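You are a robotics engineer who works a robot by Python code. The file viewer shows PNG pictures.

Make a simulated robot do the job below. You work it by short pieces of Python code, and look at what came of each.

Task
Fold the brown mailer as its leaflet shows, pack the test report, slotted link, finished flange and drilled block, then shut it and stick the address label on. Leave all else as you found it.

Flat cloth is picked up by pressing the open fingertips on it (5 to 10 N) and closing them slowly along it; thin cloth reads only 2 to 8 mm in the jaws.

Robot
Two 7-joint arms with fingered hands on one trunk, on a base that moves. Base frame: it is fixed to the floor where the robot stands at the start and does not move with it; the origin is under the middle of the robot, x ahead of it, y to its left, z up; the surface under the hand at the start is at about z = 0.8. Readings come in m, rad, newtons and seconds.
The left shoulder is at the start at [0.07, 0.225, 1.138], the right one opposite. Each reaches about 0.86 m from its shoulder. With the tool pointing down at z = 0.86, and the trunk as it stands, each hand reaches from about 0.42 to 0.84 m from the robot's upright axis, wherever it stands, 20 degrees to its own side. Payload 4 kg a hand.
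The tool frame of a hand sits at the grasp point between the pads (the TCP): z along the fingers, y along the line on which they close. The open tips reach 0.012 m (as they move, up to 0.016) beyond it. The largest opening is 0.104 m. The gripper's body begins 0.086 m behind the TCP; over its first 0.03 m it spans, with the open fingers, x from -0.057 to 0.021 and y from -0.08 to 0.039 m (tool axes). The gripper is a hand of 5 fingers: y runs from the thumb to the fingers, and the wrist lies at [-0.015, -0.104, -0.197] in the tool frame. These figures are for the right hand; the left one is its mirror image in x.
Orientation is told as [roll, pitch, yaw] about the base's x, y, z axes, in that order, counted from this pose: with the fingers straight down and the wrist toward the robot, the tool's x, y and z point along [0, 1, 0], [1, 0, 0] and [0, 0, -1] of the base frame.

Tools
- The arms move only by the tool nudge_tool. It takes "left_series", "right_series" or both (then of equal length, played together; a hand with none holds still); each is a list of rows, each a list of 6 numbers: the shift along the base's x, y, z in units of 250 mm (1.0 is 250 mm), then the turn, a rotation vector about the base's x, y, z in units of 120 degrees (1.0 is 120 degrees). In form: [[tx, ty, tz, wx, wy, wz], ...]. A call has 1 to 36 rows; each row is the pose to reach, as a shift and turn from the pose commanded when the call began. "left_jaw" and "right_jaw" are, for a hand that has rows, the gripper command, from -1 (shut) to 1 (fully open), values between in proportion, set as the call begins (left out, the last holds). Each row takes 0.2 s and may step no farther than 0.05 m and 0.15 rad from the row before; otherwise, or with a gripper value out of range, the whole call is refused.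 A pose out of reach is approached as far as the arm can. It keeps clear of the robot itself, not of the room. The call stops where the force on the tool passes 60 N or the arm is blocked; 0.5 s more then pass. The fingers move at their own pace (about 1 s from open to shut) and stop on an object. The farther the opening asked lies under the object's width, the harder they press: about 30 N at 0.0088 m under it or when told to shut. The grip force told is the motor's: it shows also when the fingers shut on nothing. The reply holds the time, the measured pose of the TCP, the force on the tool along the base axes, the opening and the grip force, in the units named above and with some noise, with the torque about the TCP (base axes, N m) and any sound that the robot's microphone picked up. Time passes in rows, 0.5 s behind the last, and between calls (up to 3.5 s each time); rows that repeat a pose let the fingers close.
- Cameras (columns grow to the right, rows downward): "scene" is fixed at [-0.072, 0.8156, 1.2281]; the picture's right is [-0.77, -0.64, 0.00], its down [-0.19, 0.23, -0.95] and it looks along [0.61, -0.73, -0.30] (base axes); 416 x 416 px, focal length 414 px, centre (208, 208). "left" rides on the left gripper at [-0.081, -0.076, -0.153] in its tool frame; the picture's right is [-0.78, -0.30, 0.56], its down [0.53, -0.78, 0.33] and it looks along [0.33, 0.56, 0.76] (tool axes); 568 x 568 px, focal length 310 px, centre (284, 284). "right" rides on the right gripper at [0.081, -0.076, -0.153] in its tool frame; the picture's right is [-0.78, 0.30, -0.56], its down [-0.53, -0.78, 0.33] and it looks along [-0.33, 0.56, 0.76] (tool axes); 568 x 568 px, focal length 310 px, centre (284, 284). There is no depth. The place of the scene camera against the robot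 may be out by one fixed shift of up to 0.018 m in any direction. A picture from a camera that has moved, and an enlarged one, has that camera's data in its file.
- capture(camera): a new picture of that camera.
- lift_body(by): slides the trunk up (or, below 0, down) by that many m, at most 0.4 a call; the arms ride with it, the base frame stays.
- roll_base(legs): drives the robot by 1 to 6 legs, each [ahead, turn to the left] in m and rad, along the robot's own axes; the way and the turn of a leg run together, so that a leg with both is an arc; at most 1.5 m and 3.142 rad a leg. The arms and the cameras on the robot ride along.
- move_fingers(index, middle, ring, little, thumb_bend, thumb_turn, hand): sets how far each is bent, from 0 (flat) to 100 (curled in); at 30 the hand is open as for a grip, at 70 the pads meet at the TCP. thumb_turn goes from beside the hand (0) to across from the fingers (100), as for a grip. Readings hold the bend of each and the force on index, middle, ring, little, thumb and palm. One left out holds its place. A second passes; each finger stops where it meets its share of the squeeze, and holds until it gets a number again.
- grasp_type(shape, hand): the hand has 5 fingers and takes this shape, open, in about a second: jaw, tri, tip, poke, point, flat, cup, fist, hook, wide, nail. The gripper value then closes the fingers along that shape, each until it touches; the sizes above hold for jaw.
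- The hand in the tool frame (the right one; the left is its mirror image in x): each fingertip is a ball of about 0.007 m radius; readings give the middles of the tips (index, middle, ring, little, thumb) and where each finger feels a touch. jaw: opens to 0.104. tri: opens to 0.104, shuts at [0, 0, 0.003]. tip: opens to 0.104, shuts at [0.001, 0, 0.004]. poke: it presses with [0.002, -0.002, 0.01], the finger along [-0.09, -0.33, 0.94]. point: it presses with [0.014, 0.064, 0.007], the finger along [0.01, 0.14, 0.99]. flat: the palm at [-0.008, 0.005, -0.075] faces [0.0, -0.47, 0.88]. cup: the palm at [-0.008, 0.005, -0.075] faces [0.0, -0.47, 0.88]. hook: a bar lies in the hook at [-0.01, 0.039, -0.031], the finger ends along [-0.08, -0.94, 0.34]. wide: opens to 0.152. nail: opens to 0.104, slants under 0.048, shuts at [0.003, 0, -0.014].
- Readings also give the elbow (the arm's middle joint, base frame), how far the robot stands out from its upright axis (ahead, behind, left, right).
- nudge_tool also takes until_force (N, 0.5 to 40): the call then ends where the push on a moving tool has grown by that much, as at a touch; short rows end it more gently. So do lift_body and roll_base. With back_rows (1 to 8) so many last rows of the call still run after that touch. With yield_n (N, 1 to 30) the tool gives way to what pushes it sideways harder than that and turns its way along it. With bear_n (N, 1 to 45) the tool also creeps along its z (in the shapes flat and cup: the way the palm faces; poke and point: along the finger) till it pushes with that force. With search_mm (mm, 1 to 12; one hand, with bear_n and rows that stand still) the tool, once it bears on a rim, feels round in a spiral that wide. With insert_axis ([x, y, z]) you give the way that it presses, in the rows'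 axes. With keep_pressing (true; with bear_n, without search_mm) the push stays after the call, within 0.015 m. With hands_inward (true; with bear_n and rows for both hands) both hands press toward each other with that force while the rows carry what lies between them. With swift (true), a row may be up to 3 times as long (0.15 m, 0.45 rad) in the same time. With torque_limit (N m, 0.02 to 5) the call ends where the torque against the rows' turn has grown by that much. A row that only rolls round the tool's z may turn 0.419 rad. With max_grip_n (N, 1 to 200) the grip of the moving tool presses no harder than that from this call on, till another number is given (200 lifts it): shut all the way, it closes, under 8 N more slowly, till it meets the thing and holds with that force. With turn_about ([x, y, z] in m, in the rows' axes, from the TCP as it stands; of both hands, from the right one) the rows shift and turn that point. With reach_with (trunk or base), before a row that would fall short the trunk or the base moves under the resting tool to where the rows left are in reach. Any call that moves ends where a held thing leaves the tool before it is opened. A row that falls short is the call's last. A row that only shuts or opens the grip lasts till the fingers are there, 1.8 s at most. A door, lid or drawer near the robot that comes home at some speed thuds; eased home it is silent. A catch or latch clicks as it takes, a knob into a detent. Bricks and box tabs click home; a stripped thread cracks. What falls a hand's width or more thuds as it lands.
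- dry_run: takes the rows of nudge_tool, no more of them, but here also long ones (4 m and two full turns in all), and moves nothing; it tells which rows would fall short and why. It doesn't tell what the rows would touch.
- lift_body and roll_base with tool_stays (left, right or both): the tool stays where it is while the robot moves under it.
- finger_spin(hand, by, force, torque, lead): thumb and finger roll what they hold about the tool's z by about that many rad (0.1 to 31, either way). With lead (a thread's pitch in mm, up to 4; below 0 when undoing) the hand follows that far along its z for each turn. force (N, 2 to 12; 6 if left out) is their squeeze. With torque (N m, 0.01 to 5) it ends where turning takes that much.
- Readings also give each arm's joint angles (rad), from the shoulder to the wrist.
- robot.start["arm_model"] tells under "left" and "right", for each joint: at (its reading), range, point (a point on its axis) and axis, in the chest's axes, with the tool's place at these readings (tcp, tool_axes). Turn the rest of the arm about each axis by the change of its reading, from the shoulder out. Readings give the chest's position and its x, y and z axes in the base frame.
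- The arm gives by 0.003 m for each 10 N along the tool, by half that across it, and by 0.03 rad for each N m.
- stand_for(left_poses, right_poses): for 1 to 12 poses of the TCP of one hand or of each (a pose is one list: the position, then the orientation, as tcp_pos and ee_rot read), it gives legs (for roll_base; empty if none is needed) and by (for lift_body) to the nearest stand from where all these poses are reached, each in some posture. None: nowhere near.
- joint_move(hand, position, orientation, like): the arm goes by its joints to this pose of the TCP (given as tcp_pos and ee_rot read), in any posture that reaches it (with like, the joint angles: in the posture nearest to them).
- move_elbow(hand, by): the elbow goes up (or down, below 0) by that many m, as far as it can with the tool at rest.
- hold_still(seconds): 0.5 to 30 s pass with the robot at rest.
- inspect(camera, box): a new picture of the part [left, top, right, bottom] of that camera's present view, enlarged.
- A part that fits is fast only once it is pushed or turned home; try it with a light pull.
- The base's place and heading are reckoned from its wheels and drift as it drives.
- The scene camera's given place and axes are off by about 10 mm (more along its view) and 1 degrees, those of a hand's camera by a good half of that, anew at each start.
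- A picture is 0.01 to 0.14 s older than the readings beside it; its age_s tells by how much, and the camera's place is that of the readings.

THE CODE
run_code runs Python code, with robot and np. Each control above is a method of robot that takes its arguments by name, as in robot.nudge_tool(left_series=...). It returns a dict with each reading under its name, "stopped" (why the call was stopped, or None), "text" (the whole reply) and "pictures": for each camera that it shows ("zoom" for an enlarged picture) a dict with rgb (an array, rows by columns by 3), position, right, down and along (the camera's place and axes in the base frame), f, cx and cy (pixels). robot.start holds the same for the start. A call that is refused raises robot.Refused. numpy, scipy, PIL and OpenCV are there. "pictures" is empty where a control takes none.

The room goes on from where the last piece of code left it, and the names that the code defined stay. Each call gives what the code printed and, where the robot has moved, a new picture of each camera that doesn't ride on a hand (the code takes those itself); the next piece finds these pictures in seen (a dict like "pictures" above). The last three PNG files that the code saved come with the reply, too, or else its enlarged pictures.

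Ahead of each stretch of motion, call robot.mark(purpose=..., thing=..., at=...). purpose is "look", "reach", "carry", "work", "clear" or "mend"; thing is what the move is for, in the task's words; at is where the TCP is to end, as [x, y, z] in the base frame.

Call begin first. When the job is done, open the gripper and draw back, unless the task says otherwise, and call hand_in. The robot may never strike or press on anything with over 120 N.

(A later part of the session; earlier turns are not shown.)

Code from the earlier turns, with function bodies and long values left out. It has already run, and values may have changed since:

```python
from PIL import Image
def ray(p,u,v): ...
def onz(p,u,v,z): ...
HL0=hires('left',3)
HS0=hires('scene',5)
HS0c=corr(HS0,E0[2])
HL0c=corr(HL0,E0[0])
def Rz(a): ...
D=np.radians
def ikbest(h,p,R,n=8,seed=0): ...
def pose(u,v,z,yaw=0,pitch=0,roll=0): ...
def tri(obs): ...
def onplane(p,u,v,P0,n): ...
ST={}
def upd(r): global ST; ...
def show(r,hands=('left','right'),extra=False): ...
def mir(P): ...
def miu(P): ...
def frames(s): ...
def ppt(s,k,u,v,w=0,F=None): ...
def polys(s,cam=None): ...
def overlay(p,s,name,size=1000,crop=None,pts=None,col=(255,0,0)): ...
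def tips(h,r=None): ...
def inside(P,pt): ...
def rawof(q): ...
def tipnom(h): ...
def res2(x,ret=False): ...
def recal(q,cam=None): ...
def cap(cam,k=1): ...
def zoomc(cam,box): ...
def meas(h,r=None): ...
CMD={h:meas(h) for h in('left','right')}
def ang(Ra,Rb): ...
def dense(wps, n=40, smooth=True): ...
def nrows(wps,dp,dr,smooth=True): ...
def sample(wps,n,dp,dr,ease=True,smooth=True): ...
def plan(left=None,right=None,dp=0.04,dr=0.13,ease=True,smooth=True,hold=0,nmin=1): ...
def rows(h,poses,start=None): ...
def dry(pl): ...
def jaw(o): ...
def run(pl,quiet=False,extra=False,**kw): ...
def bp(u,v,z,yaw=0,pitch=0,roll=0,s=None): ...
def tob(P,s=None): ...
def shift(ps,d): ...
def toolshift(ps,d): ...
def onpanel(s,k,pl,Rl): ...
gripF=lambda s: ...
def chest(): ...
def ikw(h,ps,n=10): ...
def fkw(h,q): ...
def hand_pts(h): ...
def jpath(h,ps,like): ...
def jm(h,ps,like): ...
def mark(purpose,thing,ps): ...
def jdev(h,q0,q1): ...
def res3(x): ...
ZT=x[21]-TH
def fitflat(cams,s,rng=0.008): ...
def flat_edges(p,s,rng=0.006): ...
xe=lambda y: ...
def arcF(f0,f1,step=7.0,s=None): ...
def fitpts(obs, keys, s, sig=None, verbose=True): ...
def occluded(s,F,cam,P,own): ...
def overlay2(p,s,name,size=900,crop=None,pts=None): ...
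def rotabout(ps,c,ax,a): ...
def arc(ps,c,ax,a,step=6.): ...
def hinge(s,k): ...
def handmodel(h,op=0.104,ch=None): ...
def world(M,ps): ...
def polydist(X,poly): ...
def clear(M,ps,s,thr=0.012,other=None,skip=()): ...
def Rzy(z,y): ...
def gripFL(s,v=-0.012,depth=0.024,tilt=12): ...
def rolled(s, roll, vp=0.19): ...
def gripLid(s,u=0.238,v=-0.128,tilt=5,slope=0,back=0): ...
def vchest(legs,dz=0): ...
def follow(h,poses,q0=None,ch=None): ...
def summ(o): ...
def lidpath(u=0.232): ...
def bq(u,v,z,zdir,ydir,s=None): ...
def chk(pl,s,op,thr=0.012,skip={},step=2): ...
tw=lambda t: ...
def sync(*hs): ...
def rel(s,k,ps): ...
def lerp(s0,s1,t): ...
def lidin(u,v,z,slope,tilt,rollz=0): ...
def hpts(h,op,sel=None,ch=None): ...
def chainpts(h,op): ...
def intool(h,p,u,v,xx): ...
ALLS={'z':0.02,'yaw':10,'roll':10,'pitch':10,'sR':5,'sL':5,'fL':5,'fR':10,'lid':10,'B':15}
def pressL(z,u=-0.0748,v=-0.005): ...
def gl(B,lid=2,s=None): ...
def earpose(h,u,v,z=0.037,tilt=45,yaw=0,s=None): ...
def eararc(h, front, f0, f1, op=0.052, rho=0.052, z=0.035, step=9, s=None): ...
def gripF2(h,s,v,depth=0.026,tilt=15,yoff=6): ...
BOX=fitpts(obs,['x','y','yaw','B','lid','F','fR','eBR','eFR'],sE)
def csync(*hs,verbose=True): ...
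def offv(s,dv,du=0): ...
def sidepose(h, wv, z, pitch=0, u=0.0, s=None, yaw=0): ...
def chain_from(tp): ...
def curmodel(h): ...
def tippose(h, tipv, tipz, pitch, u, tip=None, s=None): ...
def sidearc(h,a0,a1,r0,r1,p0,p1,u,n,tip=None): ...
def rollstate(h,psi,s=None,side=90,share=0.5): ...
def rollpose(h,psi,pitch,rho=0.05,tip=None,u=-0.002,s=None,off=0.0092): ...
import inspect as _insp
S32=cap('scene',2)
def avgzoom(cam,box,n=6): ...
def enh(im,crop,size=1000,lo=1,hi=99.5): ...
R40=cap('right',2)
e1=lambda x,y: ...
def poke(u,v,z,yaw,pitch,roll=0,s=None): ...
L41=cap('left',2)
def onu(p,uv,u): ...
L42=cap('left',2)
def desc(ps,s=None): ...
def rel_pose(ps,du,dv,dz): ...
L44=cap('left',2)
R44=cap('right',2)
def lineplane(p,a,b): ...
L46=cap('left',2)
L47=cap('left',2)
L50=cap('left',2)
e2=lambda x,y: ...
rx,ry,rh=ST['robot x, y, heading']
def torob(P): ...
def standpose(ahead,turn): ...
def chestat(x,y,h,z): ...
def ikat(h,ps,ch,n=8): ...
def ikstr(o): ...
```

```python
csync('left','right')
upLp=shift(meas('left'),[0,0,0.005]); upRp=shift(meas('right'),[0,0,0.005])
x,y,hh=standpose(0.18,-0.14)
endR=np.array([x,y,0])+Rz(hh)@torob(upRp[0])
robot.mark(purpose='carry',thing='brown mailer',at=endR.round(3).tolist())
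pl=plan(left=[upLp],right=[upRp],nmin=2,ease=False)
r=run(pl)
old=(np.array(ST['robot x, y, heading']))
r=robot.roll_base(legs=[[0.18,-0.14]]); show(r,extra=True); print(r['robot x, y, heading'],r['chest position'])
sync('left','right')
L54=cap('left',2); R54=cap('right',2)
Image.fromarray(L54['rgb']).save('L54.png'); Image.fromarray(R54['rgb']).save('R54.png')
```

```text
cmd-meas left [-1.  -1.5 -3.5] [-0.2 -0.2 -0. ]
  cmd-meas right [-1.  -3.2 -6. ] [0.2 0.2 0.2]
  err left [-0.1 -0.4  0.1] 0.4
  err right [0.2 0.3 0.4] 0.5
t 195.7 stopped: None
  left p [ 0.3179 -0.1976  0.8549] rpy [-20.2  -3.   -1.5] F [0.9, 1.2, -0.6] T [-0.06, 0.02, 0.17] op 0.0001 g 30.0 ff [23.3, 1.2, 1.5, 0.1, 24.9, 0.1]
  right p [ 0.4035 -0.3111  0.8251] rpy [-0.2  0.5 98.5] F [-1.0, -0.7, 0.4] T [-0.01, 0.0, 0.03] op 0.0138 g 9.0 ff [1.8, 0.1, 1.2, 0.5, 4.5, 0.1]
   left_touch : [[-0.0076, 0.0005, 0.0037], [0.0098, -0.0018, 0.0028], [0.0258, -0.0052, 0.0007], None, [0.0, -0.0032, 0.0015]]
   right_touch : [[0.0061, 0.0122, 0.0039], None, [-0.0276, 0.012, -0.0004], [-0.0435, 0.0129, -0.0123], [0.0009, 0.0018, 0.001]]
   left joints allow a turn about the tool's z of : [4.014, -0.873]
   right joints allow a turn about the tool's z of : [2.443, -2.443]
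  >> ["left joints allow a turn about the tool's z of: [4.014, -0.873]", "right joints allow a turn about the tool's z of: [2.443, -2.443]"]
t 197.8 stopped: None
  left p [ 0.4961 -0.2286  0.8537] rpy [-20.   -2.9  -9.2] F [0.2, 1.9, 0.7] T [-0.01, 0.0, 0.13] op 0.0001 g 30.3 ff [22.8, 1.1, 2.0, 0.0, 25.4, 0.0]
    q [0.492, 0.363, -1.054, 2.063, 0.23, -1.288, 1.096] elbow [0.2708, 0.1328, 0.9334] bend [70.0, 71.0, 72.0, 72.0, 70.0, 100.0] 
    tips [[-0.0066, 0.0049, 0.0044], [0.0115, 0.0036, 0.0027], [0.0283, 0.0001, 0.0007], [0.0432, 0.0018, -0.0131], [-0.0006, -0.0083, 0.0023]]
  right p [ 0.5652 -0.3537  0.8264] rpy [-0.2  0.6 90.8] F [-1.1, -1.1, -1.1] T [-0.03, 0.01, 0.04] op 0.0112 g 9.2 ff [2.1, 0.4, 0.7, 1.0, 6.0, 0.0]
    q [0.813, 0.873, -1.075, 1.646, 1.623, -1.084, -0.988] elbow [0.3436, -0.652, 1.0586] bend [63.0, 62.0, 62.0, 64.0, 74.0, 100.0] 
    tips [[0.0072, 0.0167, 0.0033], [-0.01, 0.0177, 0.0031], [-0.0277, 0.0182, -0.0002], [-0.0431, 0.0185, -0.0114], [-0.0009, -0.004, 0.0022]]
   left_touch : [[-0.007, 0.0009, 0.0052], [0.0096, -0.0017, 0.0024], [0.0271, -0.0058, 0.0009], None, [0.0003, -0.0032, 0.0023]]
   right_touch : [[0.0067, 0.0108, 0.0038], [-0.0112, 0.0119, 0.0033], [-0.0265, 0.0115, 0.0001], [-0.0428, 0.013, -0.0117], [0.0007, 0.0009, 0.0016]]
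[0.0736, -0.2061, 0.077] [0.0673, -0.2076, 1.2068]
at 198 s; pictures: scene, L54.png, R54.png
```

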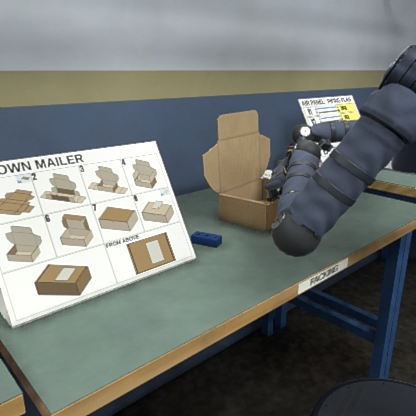

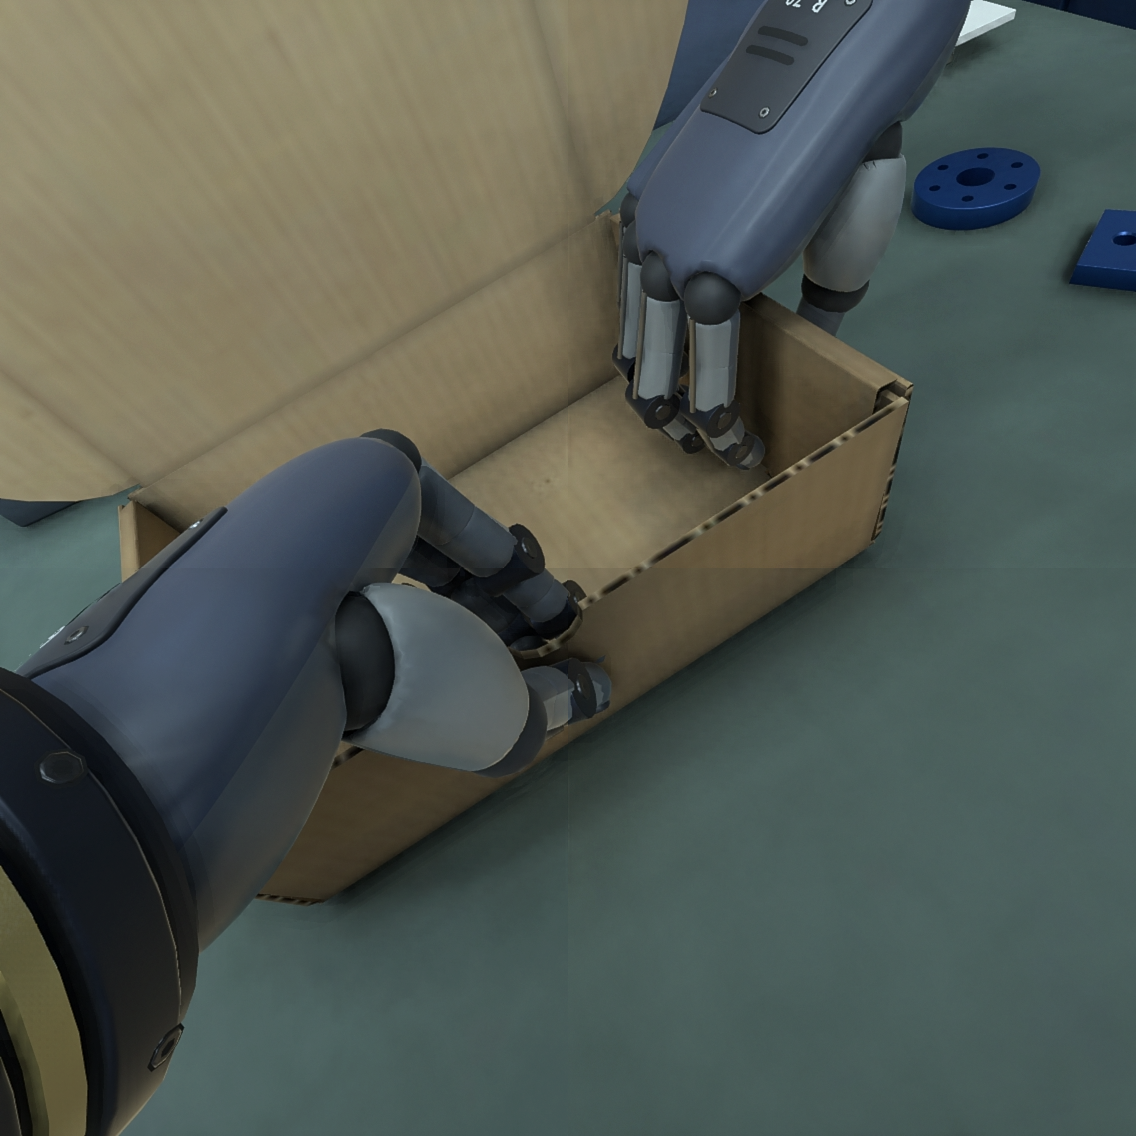

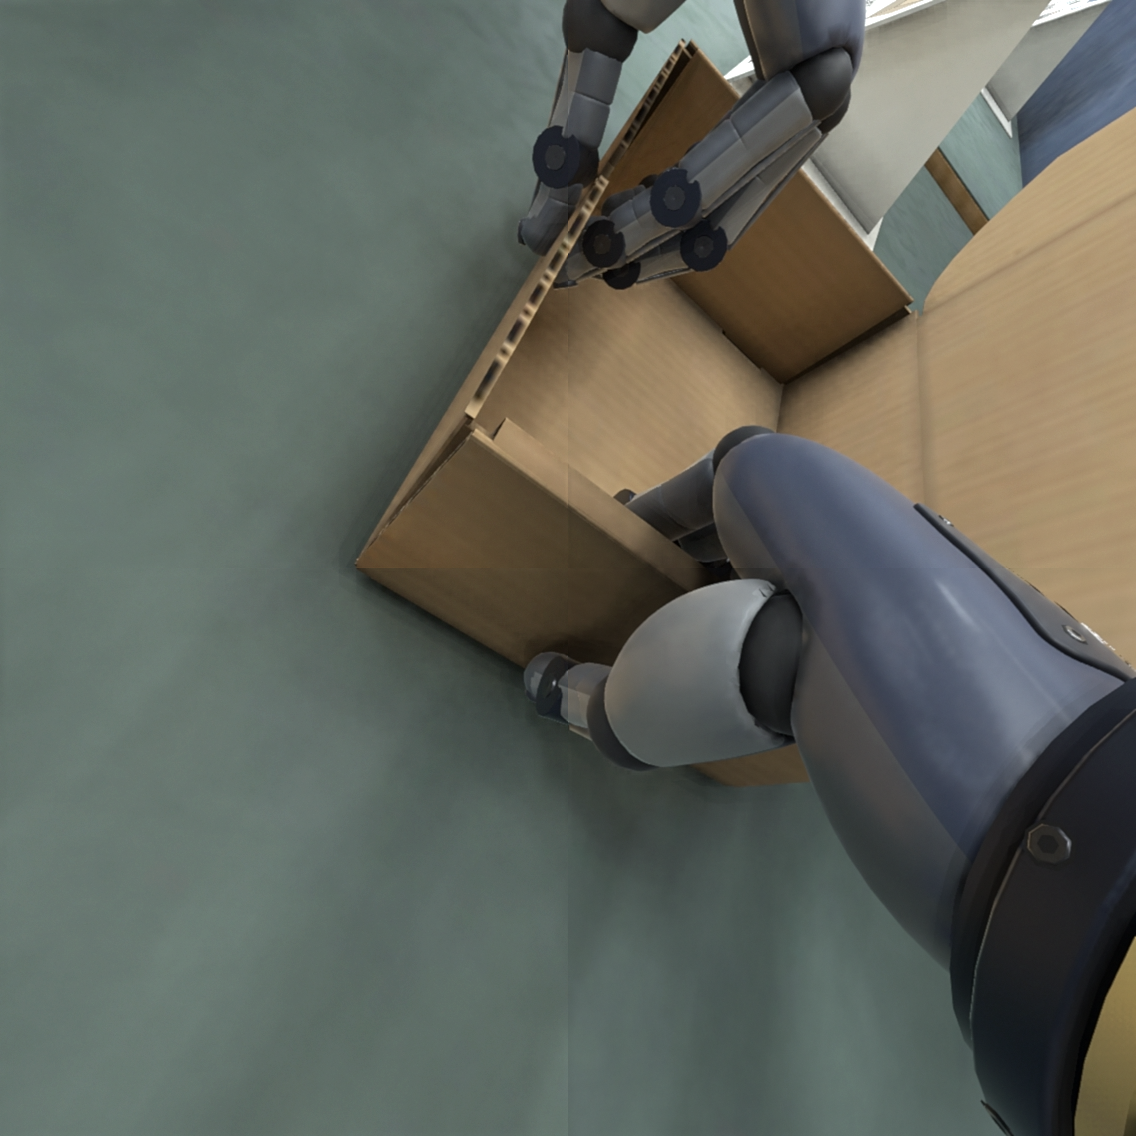

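```python
print('flange',onz(L54,975,177,0.810).round(4),'was',onz(L50,909,64,0.810).round(4),onz(L47,882,185,0.810).round(4),'link hole',onz(L54,1126,238,0.809).round(4))
obs=[(L54,('sR',-0.0801,-0.2013),(912,387)),(L54,('F',-0.1568,-0.1204),(906,397)),(L54,('base',-0.0788,-0.122),(875,542)),(L54,('base',-0.0788,0.122,-0.001),(325,903)),(L54,('B',0.1568,0.1204),(131,497)),(L54,('B',0.1568,-0.1204),(608,214)),
(R54,('sR',-0.0801,-0.2013),(473,430)),(R54,('base',-0.0801,-0.122),(356,566)),(R54,('F',-0.1568,0.1204),(684,42)),(R54,('base',0.0777,0.117,0.001),(783,384)),(R54,('B',0.1568,0.1204),(914,313))]
BOX.update(sR=90,pR=88,iR=92,eFR=90,eBR=90)
s54=fitpts(obs,['x','y','z','yaw','pitch','F','B'],dict(BOX,x=0.57,y=-0.233,yaw=0.7),sig=dict(ALLS,z=0.005,pitch=3))
# block: several earlier views
for nm,ob in [('near hole',[(L44,(94,540)),(L46,(60,508)),(L41,(385,1105)),(L42,(467,1075)),(R40,(42,366))]),('far hole',[(L44,(92,495)),(L46,(53,462)),(L41,(349,1130)),(L42,(444,1095)),(R40,(66,342))])]:
    P,e=tri(ob); print(nm,P.round(4),np.round(e,4))
for uv in [(22,462),(70,444),(93,447),(96,511),(30,537)]: print('blk top',onz(L46,*uv,0.822).round(4))
for uv in [(61,560),(120,531)]: print('blk bottom',onz(L46,*uv,ZT).round(4))
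for uv in [(50,316),(109,347)]: print('blk top R',onz(R40,*uv,0.822).round(4))
print('stand foot',onz(R40,132,237,ZT+0.002).round(3),onz(R40,0,265,ZT+0.002).round(3),onz(R40,25,125,ZT+0.002).round(3),onz(R40,29,149,ZT+0.002).round(3))
Zs=zoomc('left',[0,190,95,285]); 
Image.fromarray(np.array(cap('scene',2)['rgb'])).save('S54.png')
Image.fromarray(np.array(HL0['rgb'],np.uint8)).resize((1136,1136)).save('L0.png')
```

```text
flange [ 0.648 -0.543  0.81 ] was [ 0.647  -0.5427  0.81  ] [ 0.6487 -0.5448  0.81  ] link hole [ 0.5632 -0.5425  0.809 ]
{'x': 0.5733, 'y': -0.2271, 'z': 0.8056, 'yaw': 2.5, 'pitch': 0.7, 'F': 88.3, 'B': 85.3} res mm [0.7 0.5 1.2 1.6 2.7 1.1 2.4 2.3 0.8 3.7 1.4]
near hole [0.5623 0.0508 0.8159] [0.0066 0.0058 0.0039 0.0041 0.009 ]
far hole [0.5926 0.0565 0.8213] [0.0022 0.001  0.001  0.0006 0.003 ]
blk top [0.5994 0.0746 0.822 ]
blk top [0.6029 0.0465 0.822 ]
blk top [0.5924 0.0311 0.822 ]
blk top [0.5318 0.0211 0.822 ]
blk top [0.5275 0.0557 0.822 ]
blk bottom [0.529  0.0566 0.7999]
blk bottom [0.5375 0.0243 0.7999]
blk top R [0.6004 0.0778 0.822 ]
blk top R [0.6095 0.0453 0.822 ]
stand foot [0.714 0.12  0.802] [0.62  0.132 0.802] [0.73  0.222 0.802] [0.714 0.204 0.802]
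at 198 s; pictures: S54.png, L0.png
```

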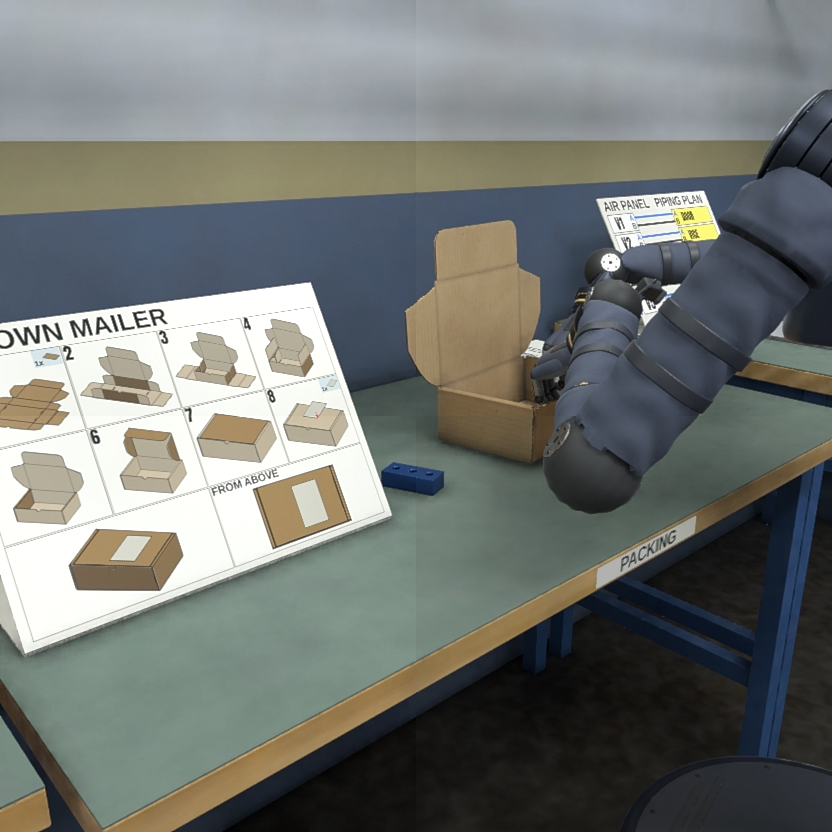

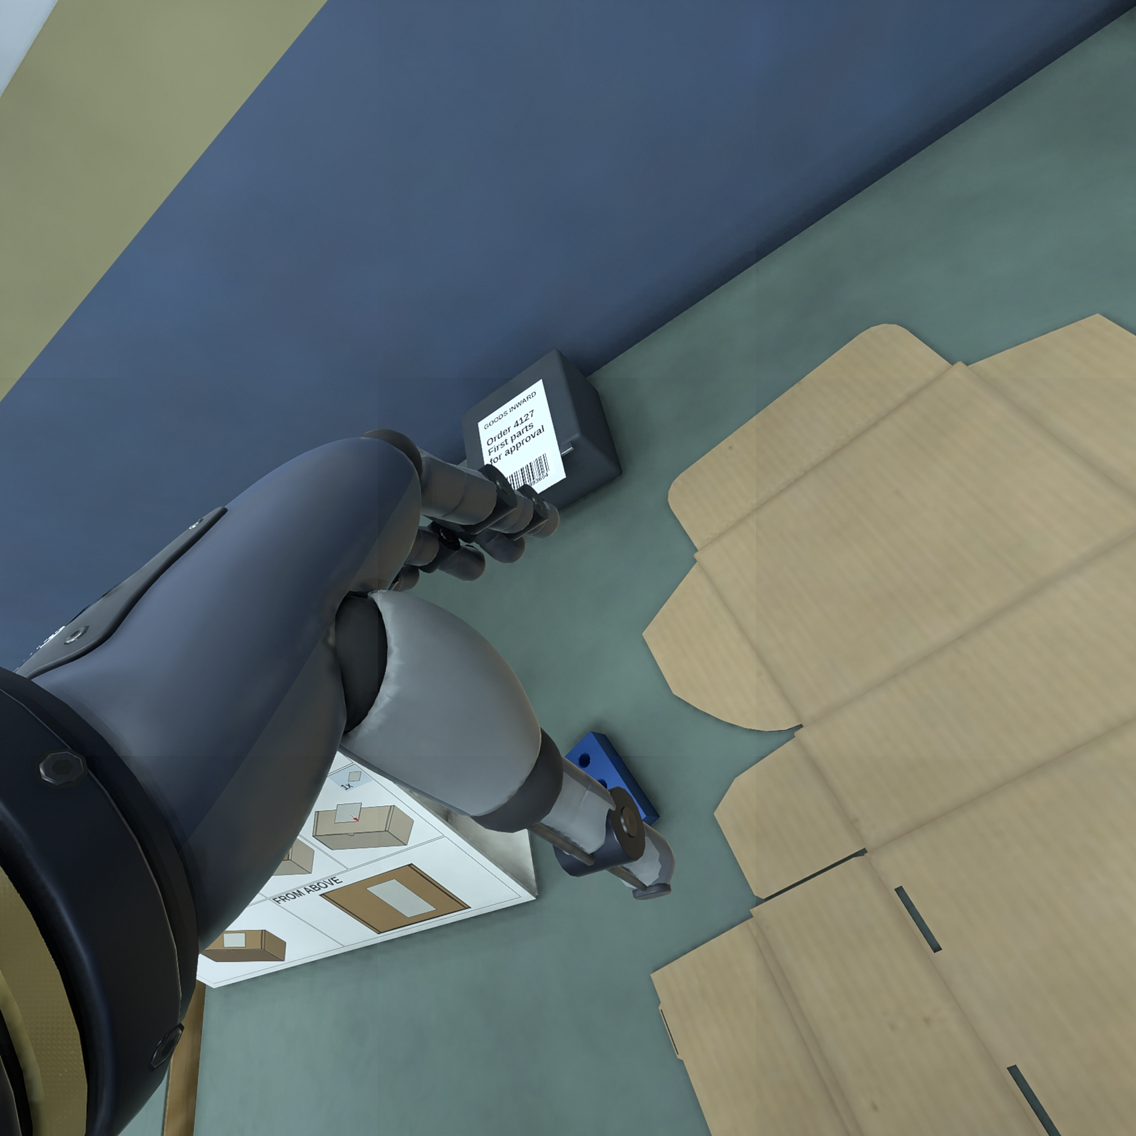

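```python
L0p=dict(HL0c); k_=L0p['rgb'].shape[0]/1136
P=[lineplane(R40,(715,0),(1136,548)),lineplane(L0p,(0,398*k_),(326*k_,0)),lineplane(S32,(0,215),(600,186))]
for y_ in (0.3,0,-0.3,-0.6):
    A=np.array([n[[0,2]] for n,d in P]); b=np.array([d-n[1]*y_ for n,d in P]); s,res_,_,_=np.linalg.lstsq(A,b,rcond=None); print('wall stripe',y_,s.round(3),(A@s-b).round(4))
print('table back edge',[onz(R40,*uv,ZT).round(3) for uv in [(186,0),(345,178),(470,312),(620,478)]],[onz(L0p,uv[0]*k_,uv[1]*k_,ZT).round(3) for uv in [(590,375),(1136,25)]])
for z in (0.818,):
    print('report',[onz(L47,*uv,z).round(4) for uv in [(741,93),(887,61),(946,91),(783,129)]])
print('table corner',onz(L47,925,75,ZT).round(3),onz(L46,930,62,ZT).round(3))
c_=L47; Image.fromarray(np.array(L47['rgb'],np.uint8)).crop((700,0,1000,200)).resize((1200,800),Image.BICUBIC).save('e1.png')
```

```text
wall stripe 0.3 [1.046 1.135] [-0.0025  0.0015  0.001 ]
wall stripe 0 [1.009 1.135] [ 0.0005 -0.0003 -0.0002]
wall stripe -0.3 [0.972 1.134] [ 0.0035 -0.0021 -0.0013]
wall stripe -0.6 [0.936 1.133] [ 0.0065 -0.004  -0.0025]
table back edge [array([1.002, 0.319, 0.8  ]), array([0.97 , 0.103, 0.8  ]), array([ 0.95 , -0.078,  0.8  ]), array([ 0.917, -0.324,  0.8  ])] [array([ 0.954, -0.079,  0.8  ]), array([ 0.873, -0.533,  0.8  ])]
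report [array([ 0.876 , -0.5464,  0.818 ]), array([ 0.8549, -0.6909,  0.818 ]), array([ 0.7549, -0.6788,  0.818 ]), array([ 0.7718, -0.5315,  0.818 ])]
table corner [ 0.847 -0.733  0.8  ] [ 0.842 -0.729  0.8  ]
at 198 s; pictures: e1.png
```

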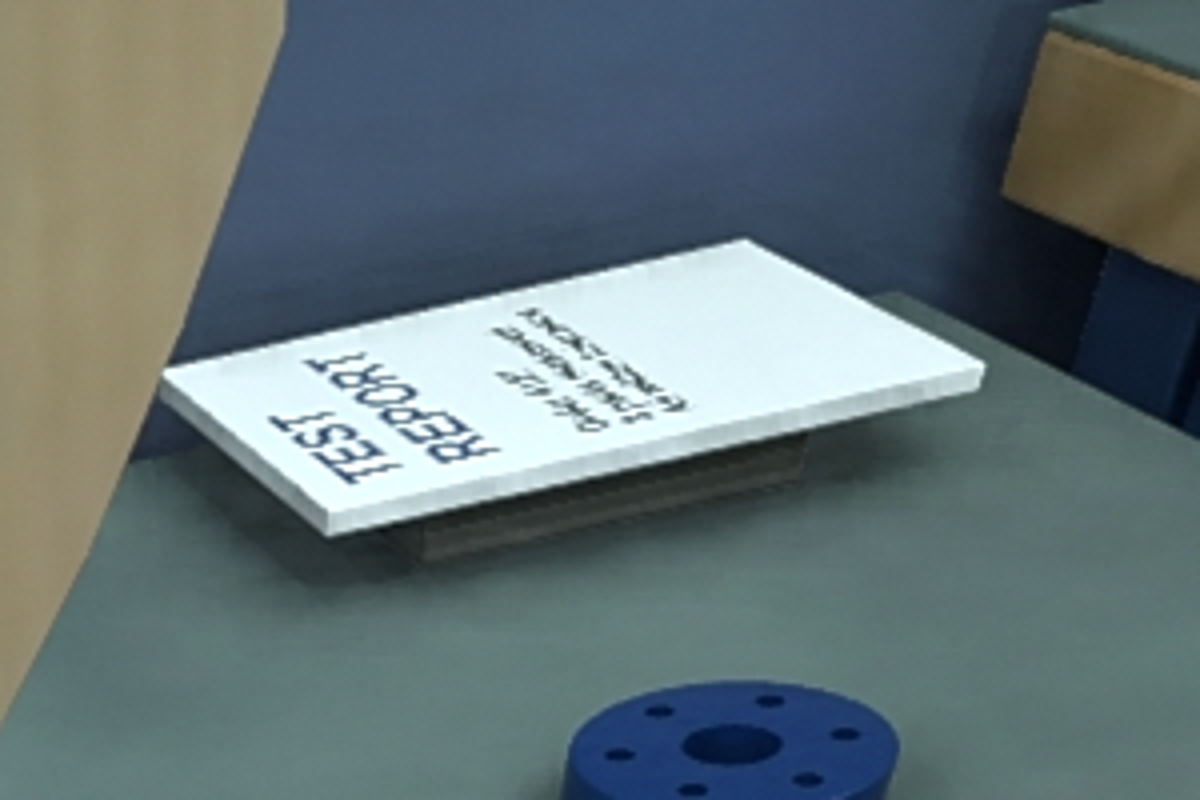

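```python
BOX.update(x=s54['x'],y=s54['y'],yaw=s54['yaw'],F=86,B=85)
csync('left','right')
mL=CMD['left']; mR=CMD['right']
dnL=shift(mL,[0,0,-0.004]); dnR=shift(mR,[0,0,-0.004])
preRep=pose(0.772,-0.597,0.90,-7.5)
WR=[shift(dnR,[0,0.003,0.05]),pose(0.567,-0.365,0.925,85),pose(0.60,-0.49,0.955,55),pose(0.70,-0.575,0.945,15),preRep]
preBlk=pose(0.553,0.035,0.905,-74,-8)
l1=shift(dnL,[0,0.014,0.04]); l2=shift(dnL,[0.003,0.04,0.078]); l2=(l2[0],Rz(D(-8))@l2[1])
WL=[l1,l2,pose(0.515,-0.08,0.945,-45,-4),preBlk]
sv=dict(CMD); CMD['left'],CMD['right']=dnL,dnR
pl=plan(left=WL,right=WR,dp=0.042,dr=0.13)
CMD.update(sv)
pl={'left':[dnL,dnL]+pl['left'],'right':[dnR,dnR]+pl['right']}
chk(pl,BOX,{'left':0.05,'right':0.104},thr=0.012,step=1)
dry(pl)
def leafdist(P):
    # distance of points to the leaflet board (a half plane left of its right edge)
    a=np.array([0.537,0.141,0.80]); e1=np.array([0.685,0.12,1.06])-a; L=np.linalg.norm(e1); e1/=L; e2=np.array([0.127,0.992,0]); e2-=e1*(e2@e1); e2/=np.linalg.norm(e2); n=np.cross(e1,e2)
    d=P-a; s=d@e1; t=d@e2; return np.sqrt((s-np.clip(s,0,L))**2+np.minimum(t,0)**2+(d@n)**2)
def leafclear(M,ps):
    W_,rad,N=world(M,ps); d=leafdist(W_)-rad; return N[d.argmin()],round(d.min(),3)
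for nm,ps in [('pre',preBlk),('grasp',pose(0.562,0.048,0.818,-74,-8)),('grasp0',pose(0.562,0.048,0.818,-74,0))]: print(nm,leafclear(handmodel('left',0.06),ps))
o=follow('left',pl['left']); print('arm pts',o[-1][3].round(3), leafdist(o[-1][3]).round(3))
```

```text
cmd-meas left [ 0.2 -1.2  0.8] [ 0.1 -0.3 -0.4]
  cmd-meas right [-0.1 -0.3 -1.5] [ 0.1 -0.4 -0.7]
left 19 rows ('margin 0.32 err 0.0000 step 0.20', array([ 0.5 ,  0.37, -1.07,  2.05,  0.23, -1.27,  1.1 ]), array([ 1.09,  0.93, -1.2 ,  1.73,  1.6 , -1.19, -0.68]))
   right 0 table:midtip 10, base:midtip 7, sR:palm 12, pR:lit0 8, iR:lit0 8
   right 1 table:midtip 10, base:midtip 7, sR:palm 12, pR:lit0 8, iR:lit0 8
right 19 rows ('margin 0.68 err 0.0000 step 0.12', array([ 0.79,  0.87, -1.06,  1.65,  1.6 , -1.07, -0.98]), array([ 0.99,  0.9 , -0.94,  1.2 ,  0.92, -1.  ,  0.47]))
every row is in reach
left fingertips at the last pose, as now bent (base frame): [[0.548, 0.029, 0.9], [0.565, 0.035, 0.902], [0.58, 0.043, 0.905], [0.595, 0.044, 0.917], [0.551, 0.043, 0.903]]
right fingertips at the last pose, as now bent (base frame): [[0.79, -0.592, 0.896], [0.789, -0.61, 0.897], [0.787, -0.626, 0.9], [0.785, -0.642, 0.912], [0.768, -0.597, 0.898]]
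pre ('thumbtip', np.float64(0.072))
grasp ('wrist', np.float64(0.032))
grasp0 ('wrist', np.float64(0.025))
arm pts [[ 0.125 -0.047  1.207]
 [ 0.119  0.022  1.207]
 [ 0.166  0.105  1.179]
 [ 0.291  0.289  1.114]
 [ 0.381  0.243  1.111]
 [ 0.546  0.112  1.115]
 [ 0.554  0.087  1.067]] [0.587 0.574 0.511 0.384 0.3   0.148 0.123]
at 198 s; pictures: scene
```

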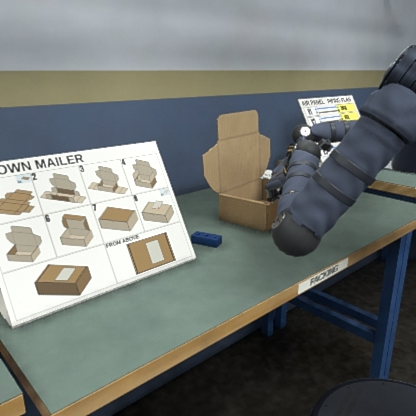

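```python
mark('reach','test report',preRep)
r=run(pl,left_jaw=-0.2,right_jaw=1,max_grip_n=200,extra=True)
L55=cap('left',2); R55=cap('right',2)
Image.fromarray(L55['rgb']).save('L55.png'); Image.fromarray(R55['rgb']).save('R55.png')
```

```text
err left [1.3 1.3 0.2] 0.7
  err right [ 0.5 -0.1 -0.6] 0.8
t 202.0 stopped: None
  left p [0.5543 0.0363 0.9052] rpy [  0.    8.3 -73.3] F [0.4, -0.1, -1.2] T [0.02, 0.0, -0.01] op 0.0612 g 0.1 ff [0.0, 0.1, 0.0, 0.1, 0.0, 0.0]
    q [0.859, 0.845, -0.871, 1.735, 1.452, -1.358, -0.674] elbow [0.2831, 0.2711, 1.0661] bend [46.0, 47.0, 46.0, 47.0, 47.0, 100.0] 
    tips [[-0.0054, 0.0377, 0.0041], [0.012, 0.0367, 0.0043], [0.0285, 0.0375, -0.0003], [0.0419, 0.0391, -0.0132], [0.0001, -0.0378, 0.0017]]
  right p [ 0.7725 -0.5971  0.8994] rpy [ 0.3  0.1 -6.7] F [0.3, -0.6, -0.2] T [0.01, -0.03, 0.04] op 0.0973 g 0.0 ff [0.0, 0.0, 0.0, 0.0, 0.0, 0.0]
    q [1.028, 0.918, -0.998, 1.196, 0.962, -0.974, 0.464] elbow [0.3614, -0.6646, 1.1084] bend [31.0, 31.0, 30.0, 30.0, 34.0, 97.0] 
    tips [[0.0062, 0.0578, 0.0027], [-0.0106, 0.0584, 0.004], [-0.0268, 0.0597, -0.001], [-0.0426, 0.0562, -0.019], [-0.0007, -0.0606, 0.0022]]
   left joints allow a turn about the tool's z of : [2.618, -1.92]
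   right joints allow a turn about the tool's z of : [1.571, -1.047]
  >> ["left joints allow a turn about the tool's z of: [2.618, -1.92]", "right joints allow a turn about the tool's z of: [1.571, -1.047]"]
at 205 s; pictures: scene, L55.png, R55.png
```

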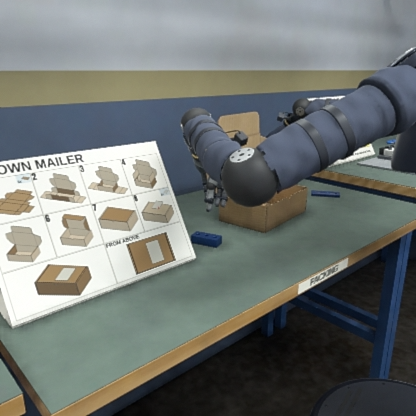

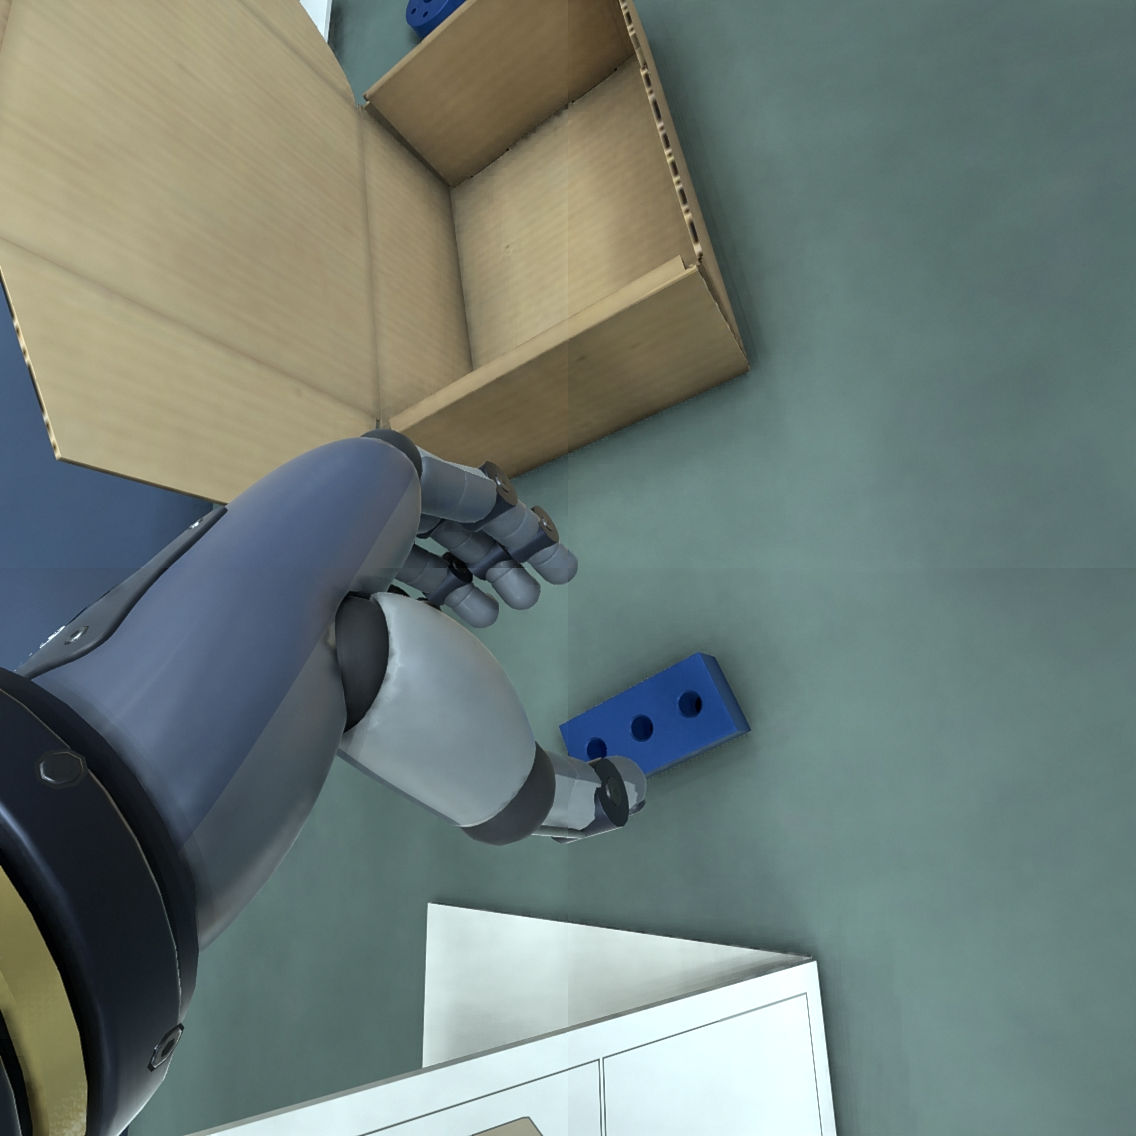

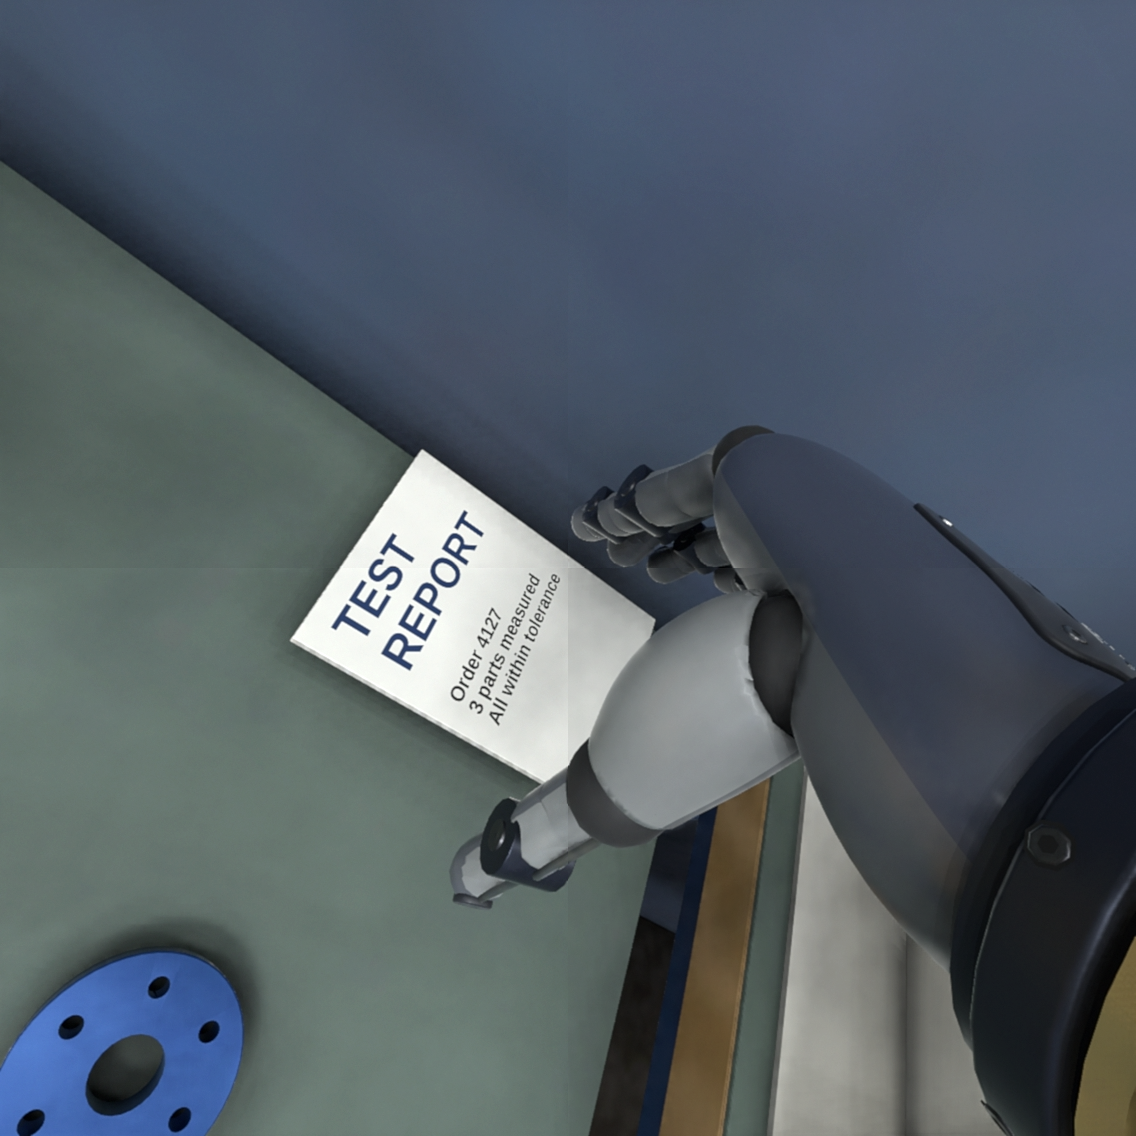

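```python
cl=lambda x,y:(700+x/4,y/4)
for nm,ob in [('far-left',[(R55,(423,451)),(L47,cl(163,372))]),('near-left',[(R55,(292,637)),(L47,cl(328,514))]),('far-right',[(R55,(655,620)),(L47,cl(745,240))])]:
    P,e=tri(ob); print(nm,P.round(4),np.round(e,4))
for z in (0.814,0.816,0.818,0.82):
    A,B,C=[onz(R55,*uv,z) for uv in [(423,451),(292,637),(655,620)]]; print(z,np.linalg.norm(A-B).round(4),np.linalg.norm(A-C).round(4),((B+C)/2).round(4),np.degrees(np.arctan2(*(A-B)[1::-1])).round(1),np.degrees(np.arctan2(*(A-C)[1::-1])).round(1))
print('thickness',(onplane(L47,*cl(328,514),[0.772,-0.53,0.8],[1,0,0])-onplane(L47,*cl(328,537),[0.772,-0.53,0.8],[1,0,0])) if False else '')
d1=ray(L47,*cl(328,514)); d2=ray(L47,*cl(328,537)); o=L47['position']; print([(o+d*(0.772-o[0])/d[0]).round(4) for d in (d1,d2)])
obs=[(L55,('sL',-0.0801,0.122,-0.0011),(748,369)),(L55,('sL',-0.0801,0.2013),(695,268)),(L55,('F',-0.1568,0.1204),(699,257)),(L55,('base',0.0777,-0.115,0.001),(452,188)),(L55,('B',0.1568,-0.1204),(362,105)),(L55,('sR',0.0801,-0.2013),(365,95)),(L55,('fL',0.2807,0.1807),(58,458)),(L55,('base',-0.0256,-0.1145,0.001),(571,103)),(L55,('base',0.0256,-0.1145,0.001),(510,148))]
s55=fitpts(obs,['x','y','yaw','F','B','lid','fL'],BOX,sig=dict(ALLS,lid=3,fL=3)); 
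q=overlay2(L55,s55,'o1.png',1000)
print('table back edge',[onz(R55,*uv,ZT).round(3) for uv in [(0,160),(410,452)]])
```

```text
far-left [ 0.8804 -0.546   0.8177] [0.0024 0.0024]
near-left [ 0.7767 -0.531   0.8174] [0.0022 0.0022]
far-right [ 0.863  -0.6943  0.8161] [0.0016 0.0016]
0.814 0.107 0.151 [ 0.8221 -0.612   0.814 ] -8.2 82.4
0.816 0.1061 0.1497 [ 0.8211 -0.6111  0.816 ] -8.2 82.4
0.818 0.1052 0.1485 [ 0.8201 -0.6103  0.818 ] -8.2 82.4
0.82 0.1044 0.1472 [ 0.8191 -0.6094  0.82  ] -8.2 82.4
thickness 
[array([ 0.772 , -0.5306,  0.8185]), array([ 0.772 , -0.5313,  0.814 ])]
{'x': 0.5771, 'y': -0.2272, 'yaw': 1.3, 'F': 87.0, 'B': 85.6, 'lid': 0.3, 'fL': 0.2} res mm [0.9 1.4 1.3 2.6 2.1 1.4 0.4 2.2 0.6]
table back edge [array([ 0.914, -0.354,  0.8  ]), array([ 0.891, -0.541,  0.8  ])]
at 205 s; pictures: o1.png
```

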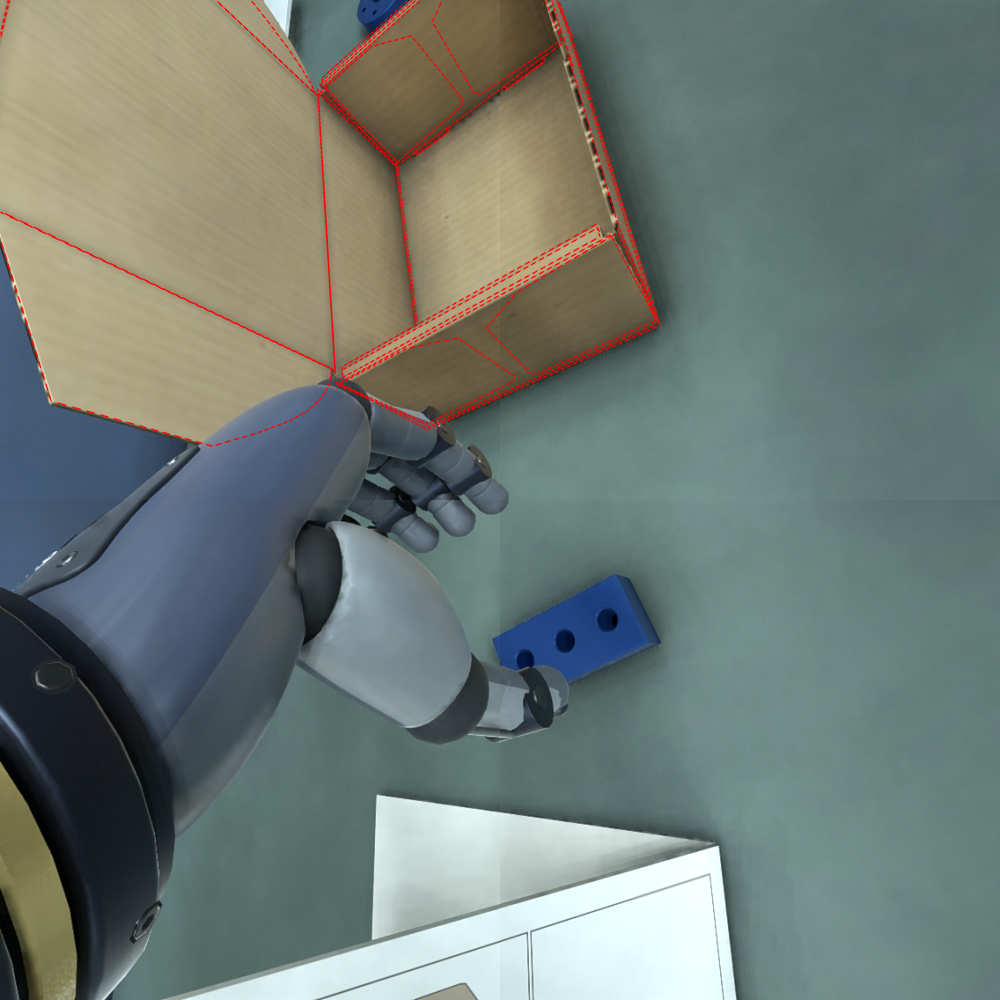

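```python
BOX.update(x=s55['x'],y=s55['y'],yaw=s55['yaw'],F=s55['F'],B=s55['B'],fL=0,fR=0,lid=0)
def jaww(o): return float(np.clip(2*o/0.152-1,-1,1))
GRep=pose(0.8198,-0.610,0.8177,-7.9); GRep=toolshift(GRep,[0.003,0,0])
mark('reach','test report',GRep)
r=robot.grasp_type(shape='wide',hand='right'); show(r,('right',),True)
pl=plan(right=[shift(GRep,[-0.004,0,0.04]),GRep],dp=0.028)
r=run(pl,right_jaw=jaww(0.126),extra=True)
print(tips('right').round(4))
R56=cap('right',2); Image.fromarray(R56['rgb']).save('R56.png')
```

```text
t 206.6 stopped: None
  right p [ 0.7722 -0.5971  0.8996] rpy [ 0.3  0.1 -6.7] F [-0.6, 0.0, -0.4] T [0.0, -0.01, -0.03] op 0.1509 g 0.1 ff [0.0, 0.1, 0.0, 0.0, 0.1, 0.0]
    q [1.026, 0.92, -0.998, 1.197, 0.96, -0.972, 0.464] elbow [0.3614, -0.6646, 1.1084] bend [15.0, 17.0, 16.0, 5.0, 0.0, 100.0] 
    tips [[0.0064, 0.0818, -0.0139], [-0.0108, 0.0812, -0.0116], [-0.0283, 0.0802, -0.0142], [-0.0451, 0.0728, -0.0332], [-0.0009, -0.0835, -0.0133]]
  err right [ 0.5 -0.2  1. ] 0.7
t 208.3 stopped: None
  right p [ 0.8207 -0.6072  0.8187] rpy [ 0.2 -0.3 -7.3] F [-8.3, 0.6, 3.7] T [-0.09, -0.38, -0.07] op 0.1259 g 0.0 ff [0.0, 8.6, 0.0, 0.0, 0.4, 0.1]
    q [1.044, 0.646, -0.977, 0.654, 1.012, -0.749, 0.185] elbow [0.4138, -0.596, 1.079] bend [24.0, 27.0, 23.0, 16.0, 0.0, 100.0] 
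    tips [[0.0065, 0.0705, -0.0041], [-0.0113, 0.0665, -0.001], [-0.0271, 0.0702, -0.0053], [-0.0435, 0.0664, -0.0268], [-0.0002, -0.0717, -0.0053]]
   right_touch : [None, [-0.0113, 0.0782, -0.0164], None, None, None]
   right joints allow a turn about the tool's z of : [0.873, -0.175]
  >> ["right joints allow a turn about the tool's z of: [0.873, -0.175]"]
[[ 0.8914 -0.6098  0.8232]
 [ 0.8852 -0.6269  0.8201]
 [ 0.8868 -0.6431  0.8243]
 [ 0.8808 -0.6589  0.8457]
 [ 0.7495 -0.5983  0.8236]]
at 209 s; pictures: scene, R56.png
```

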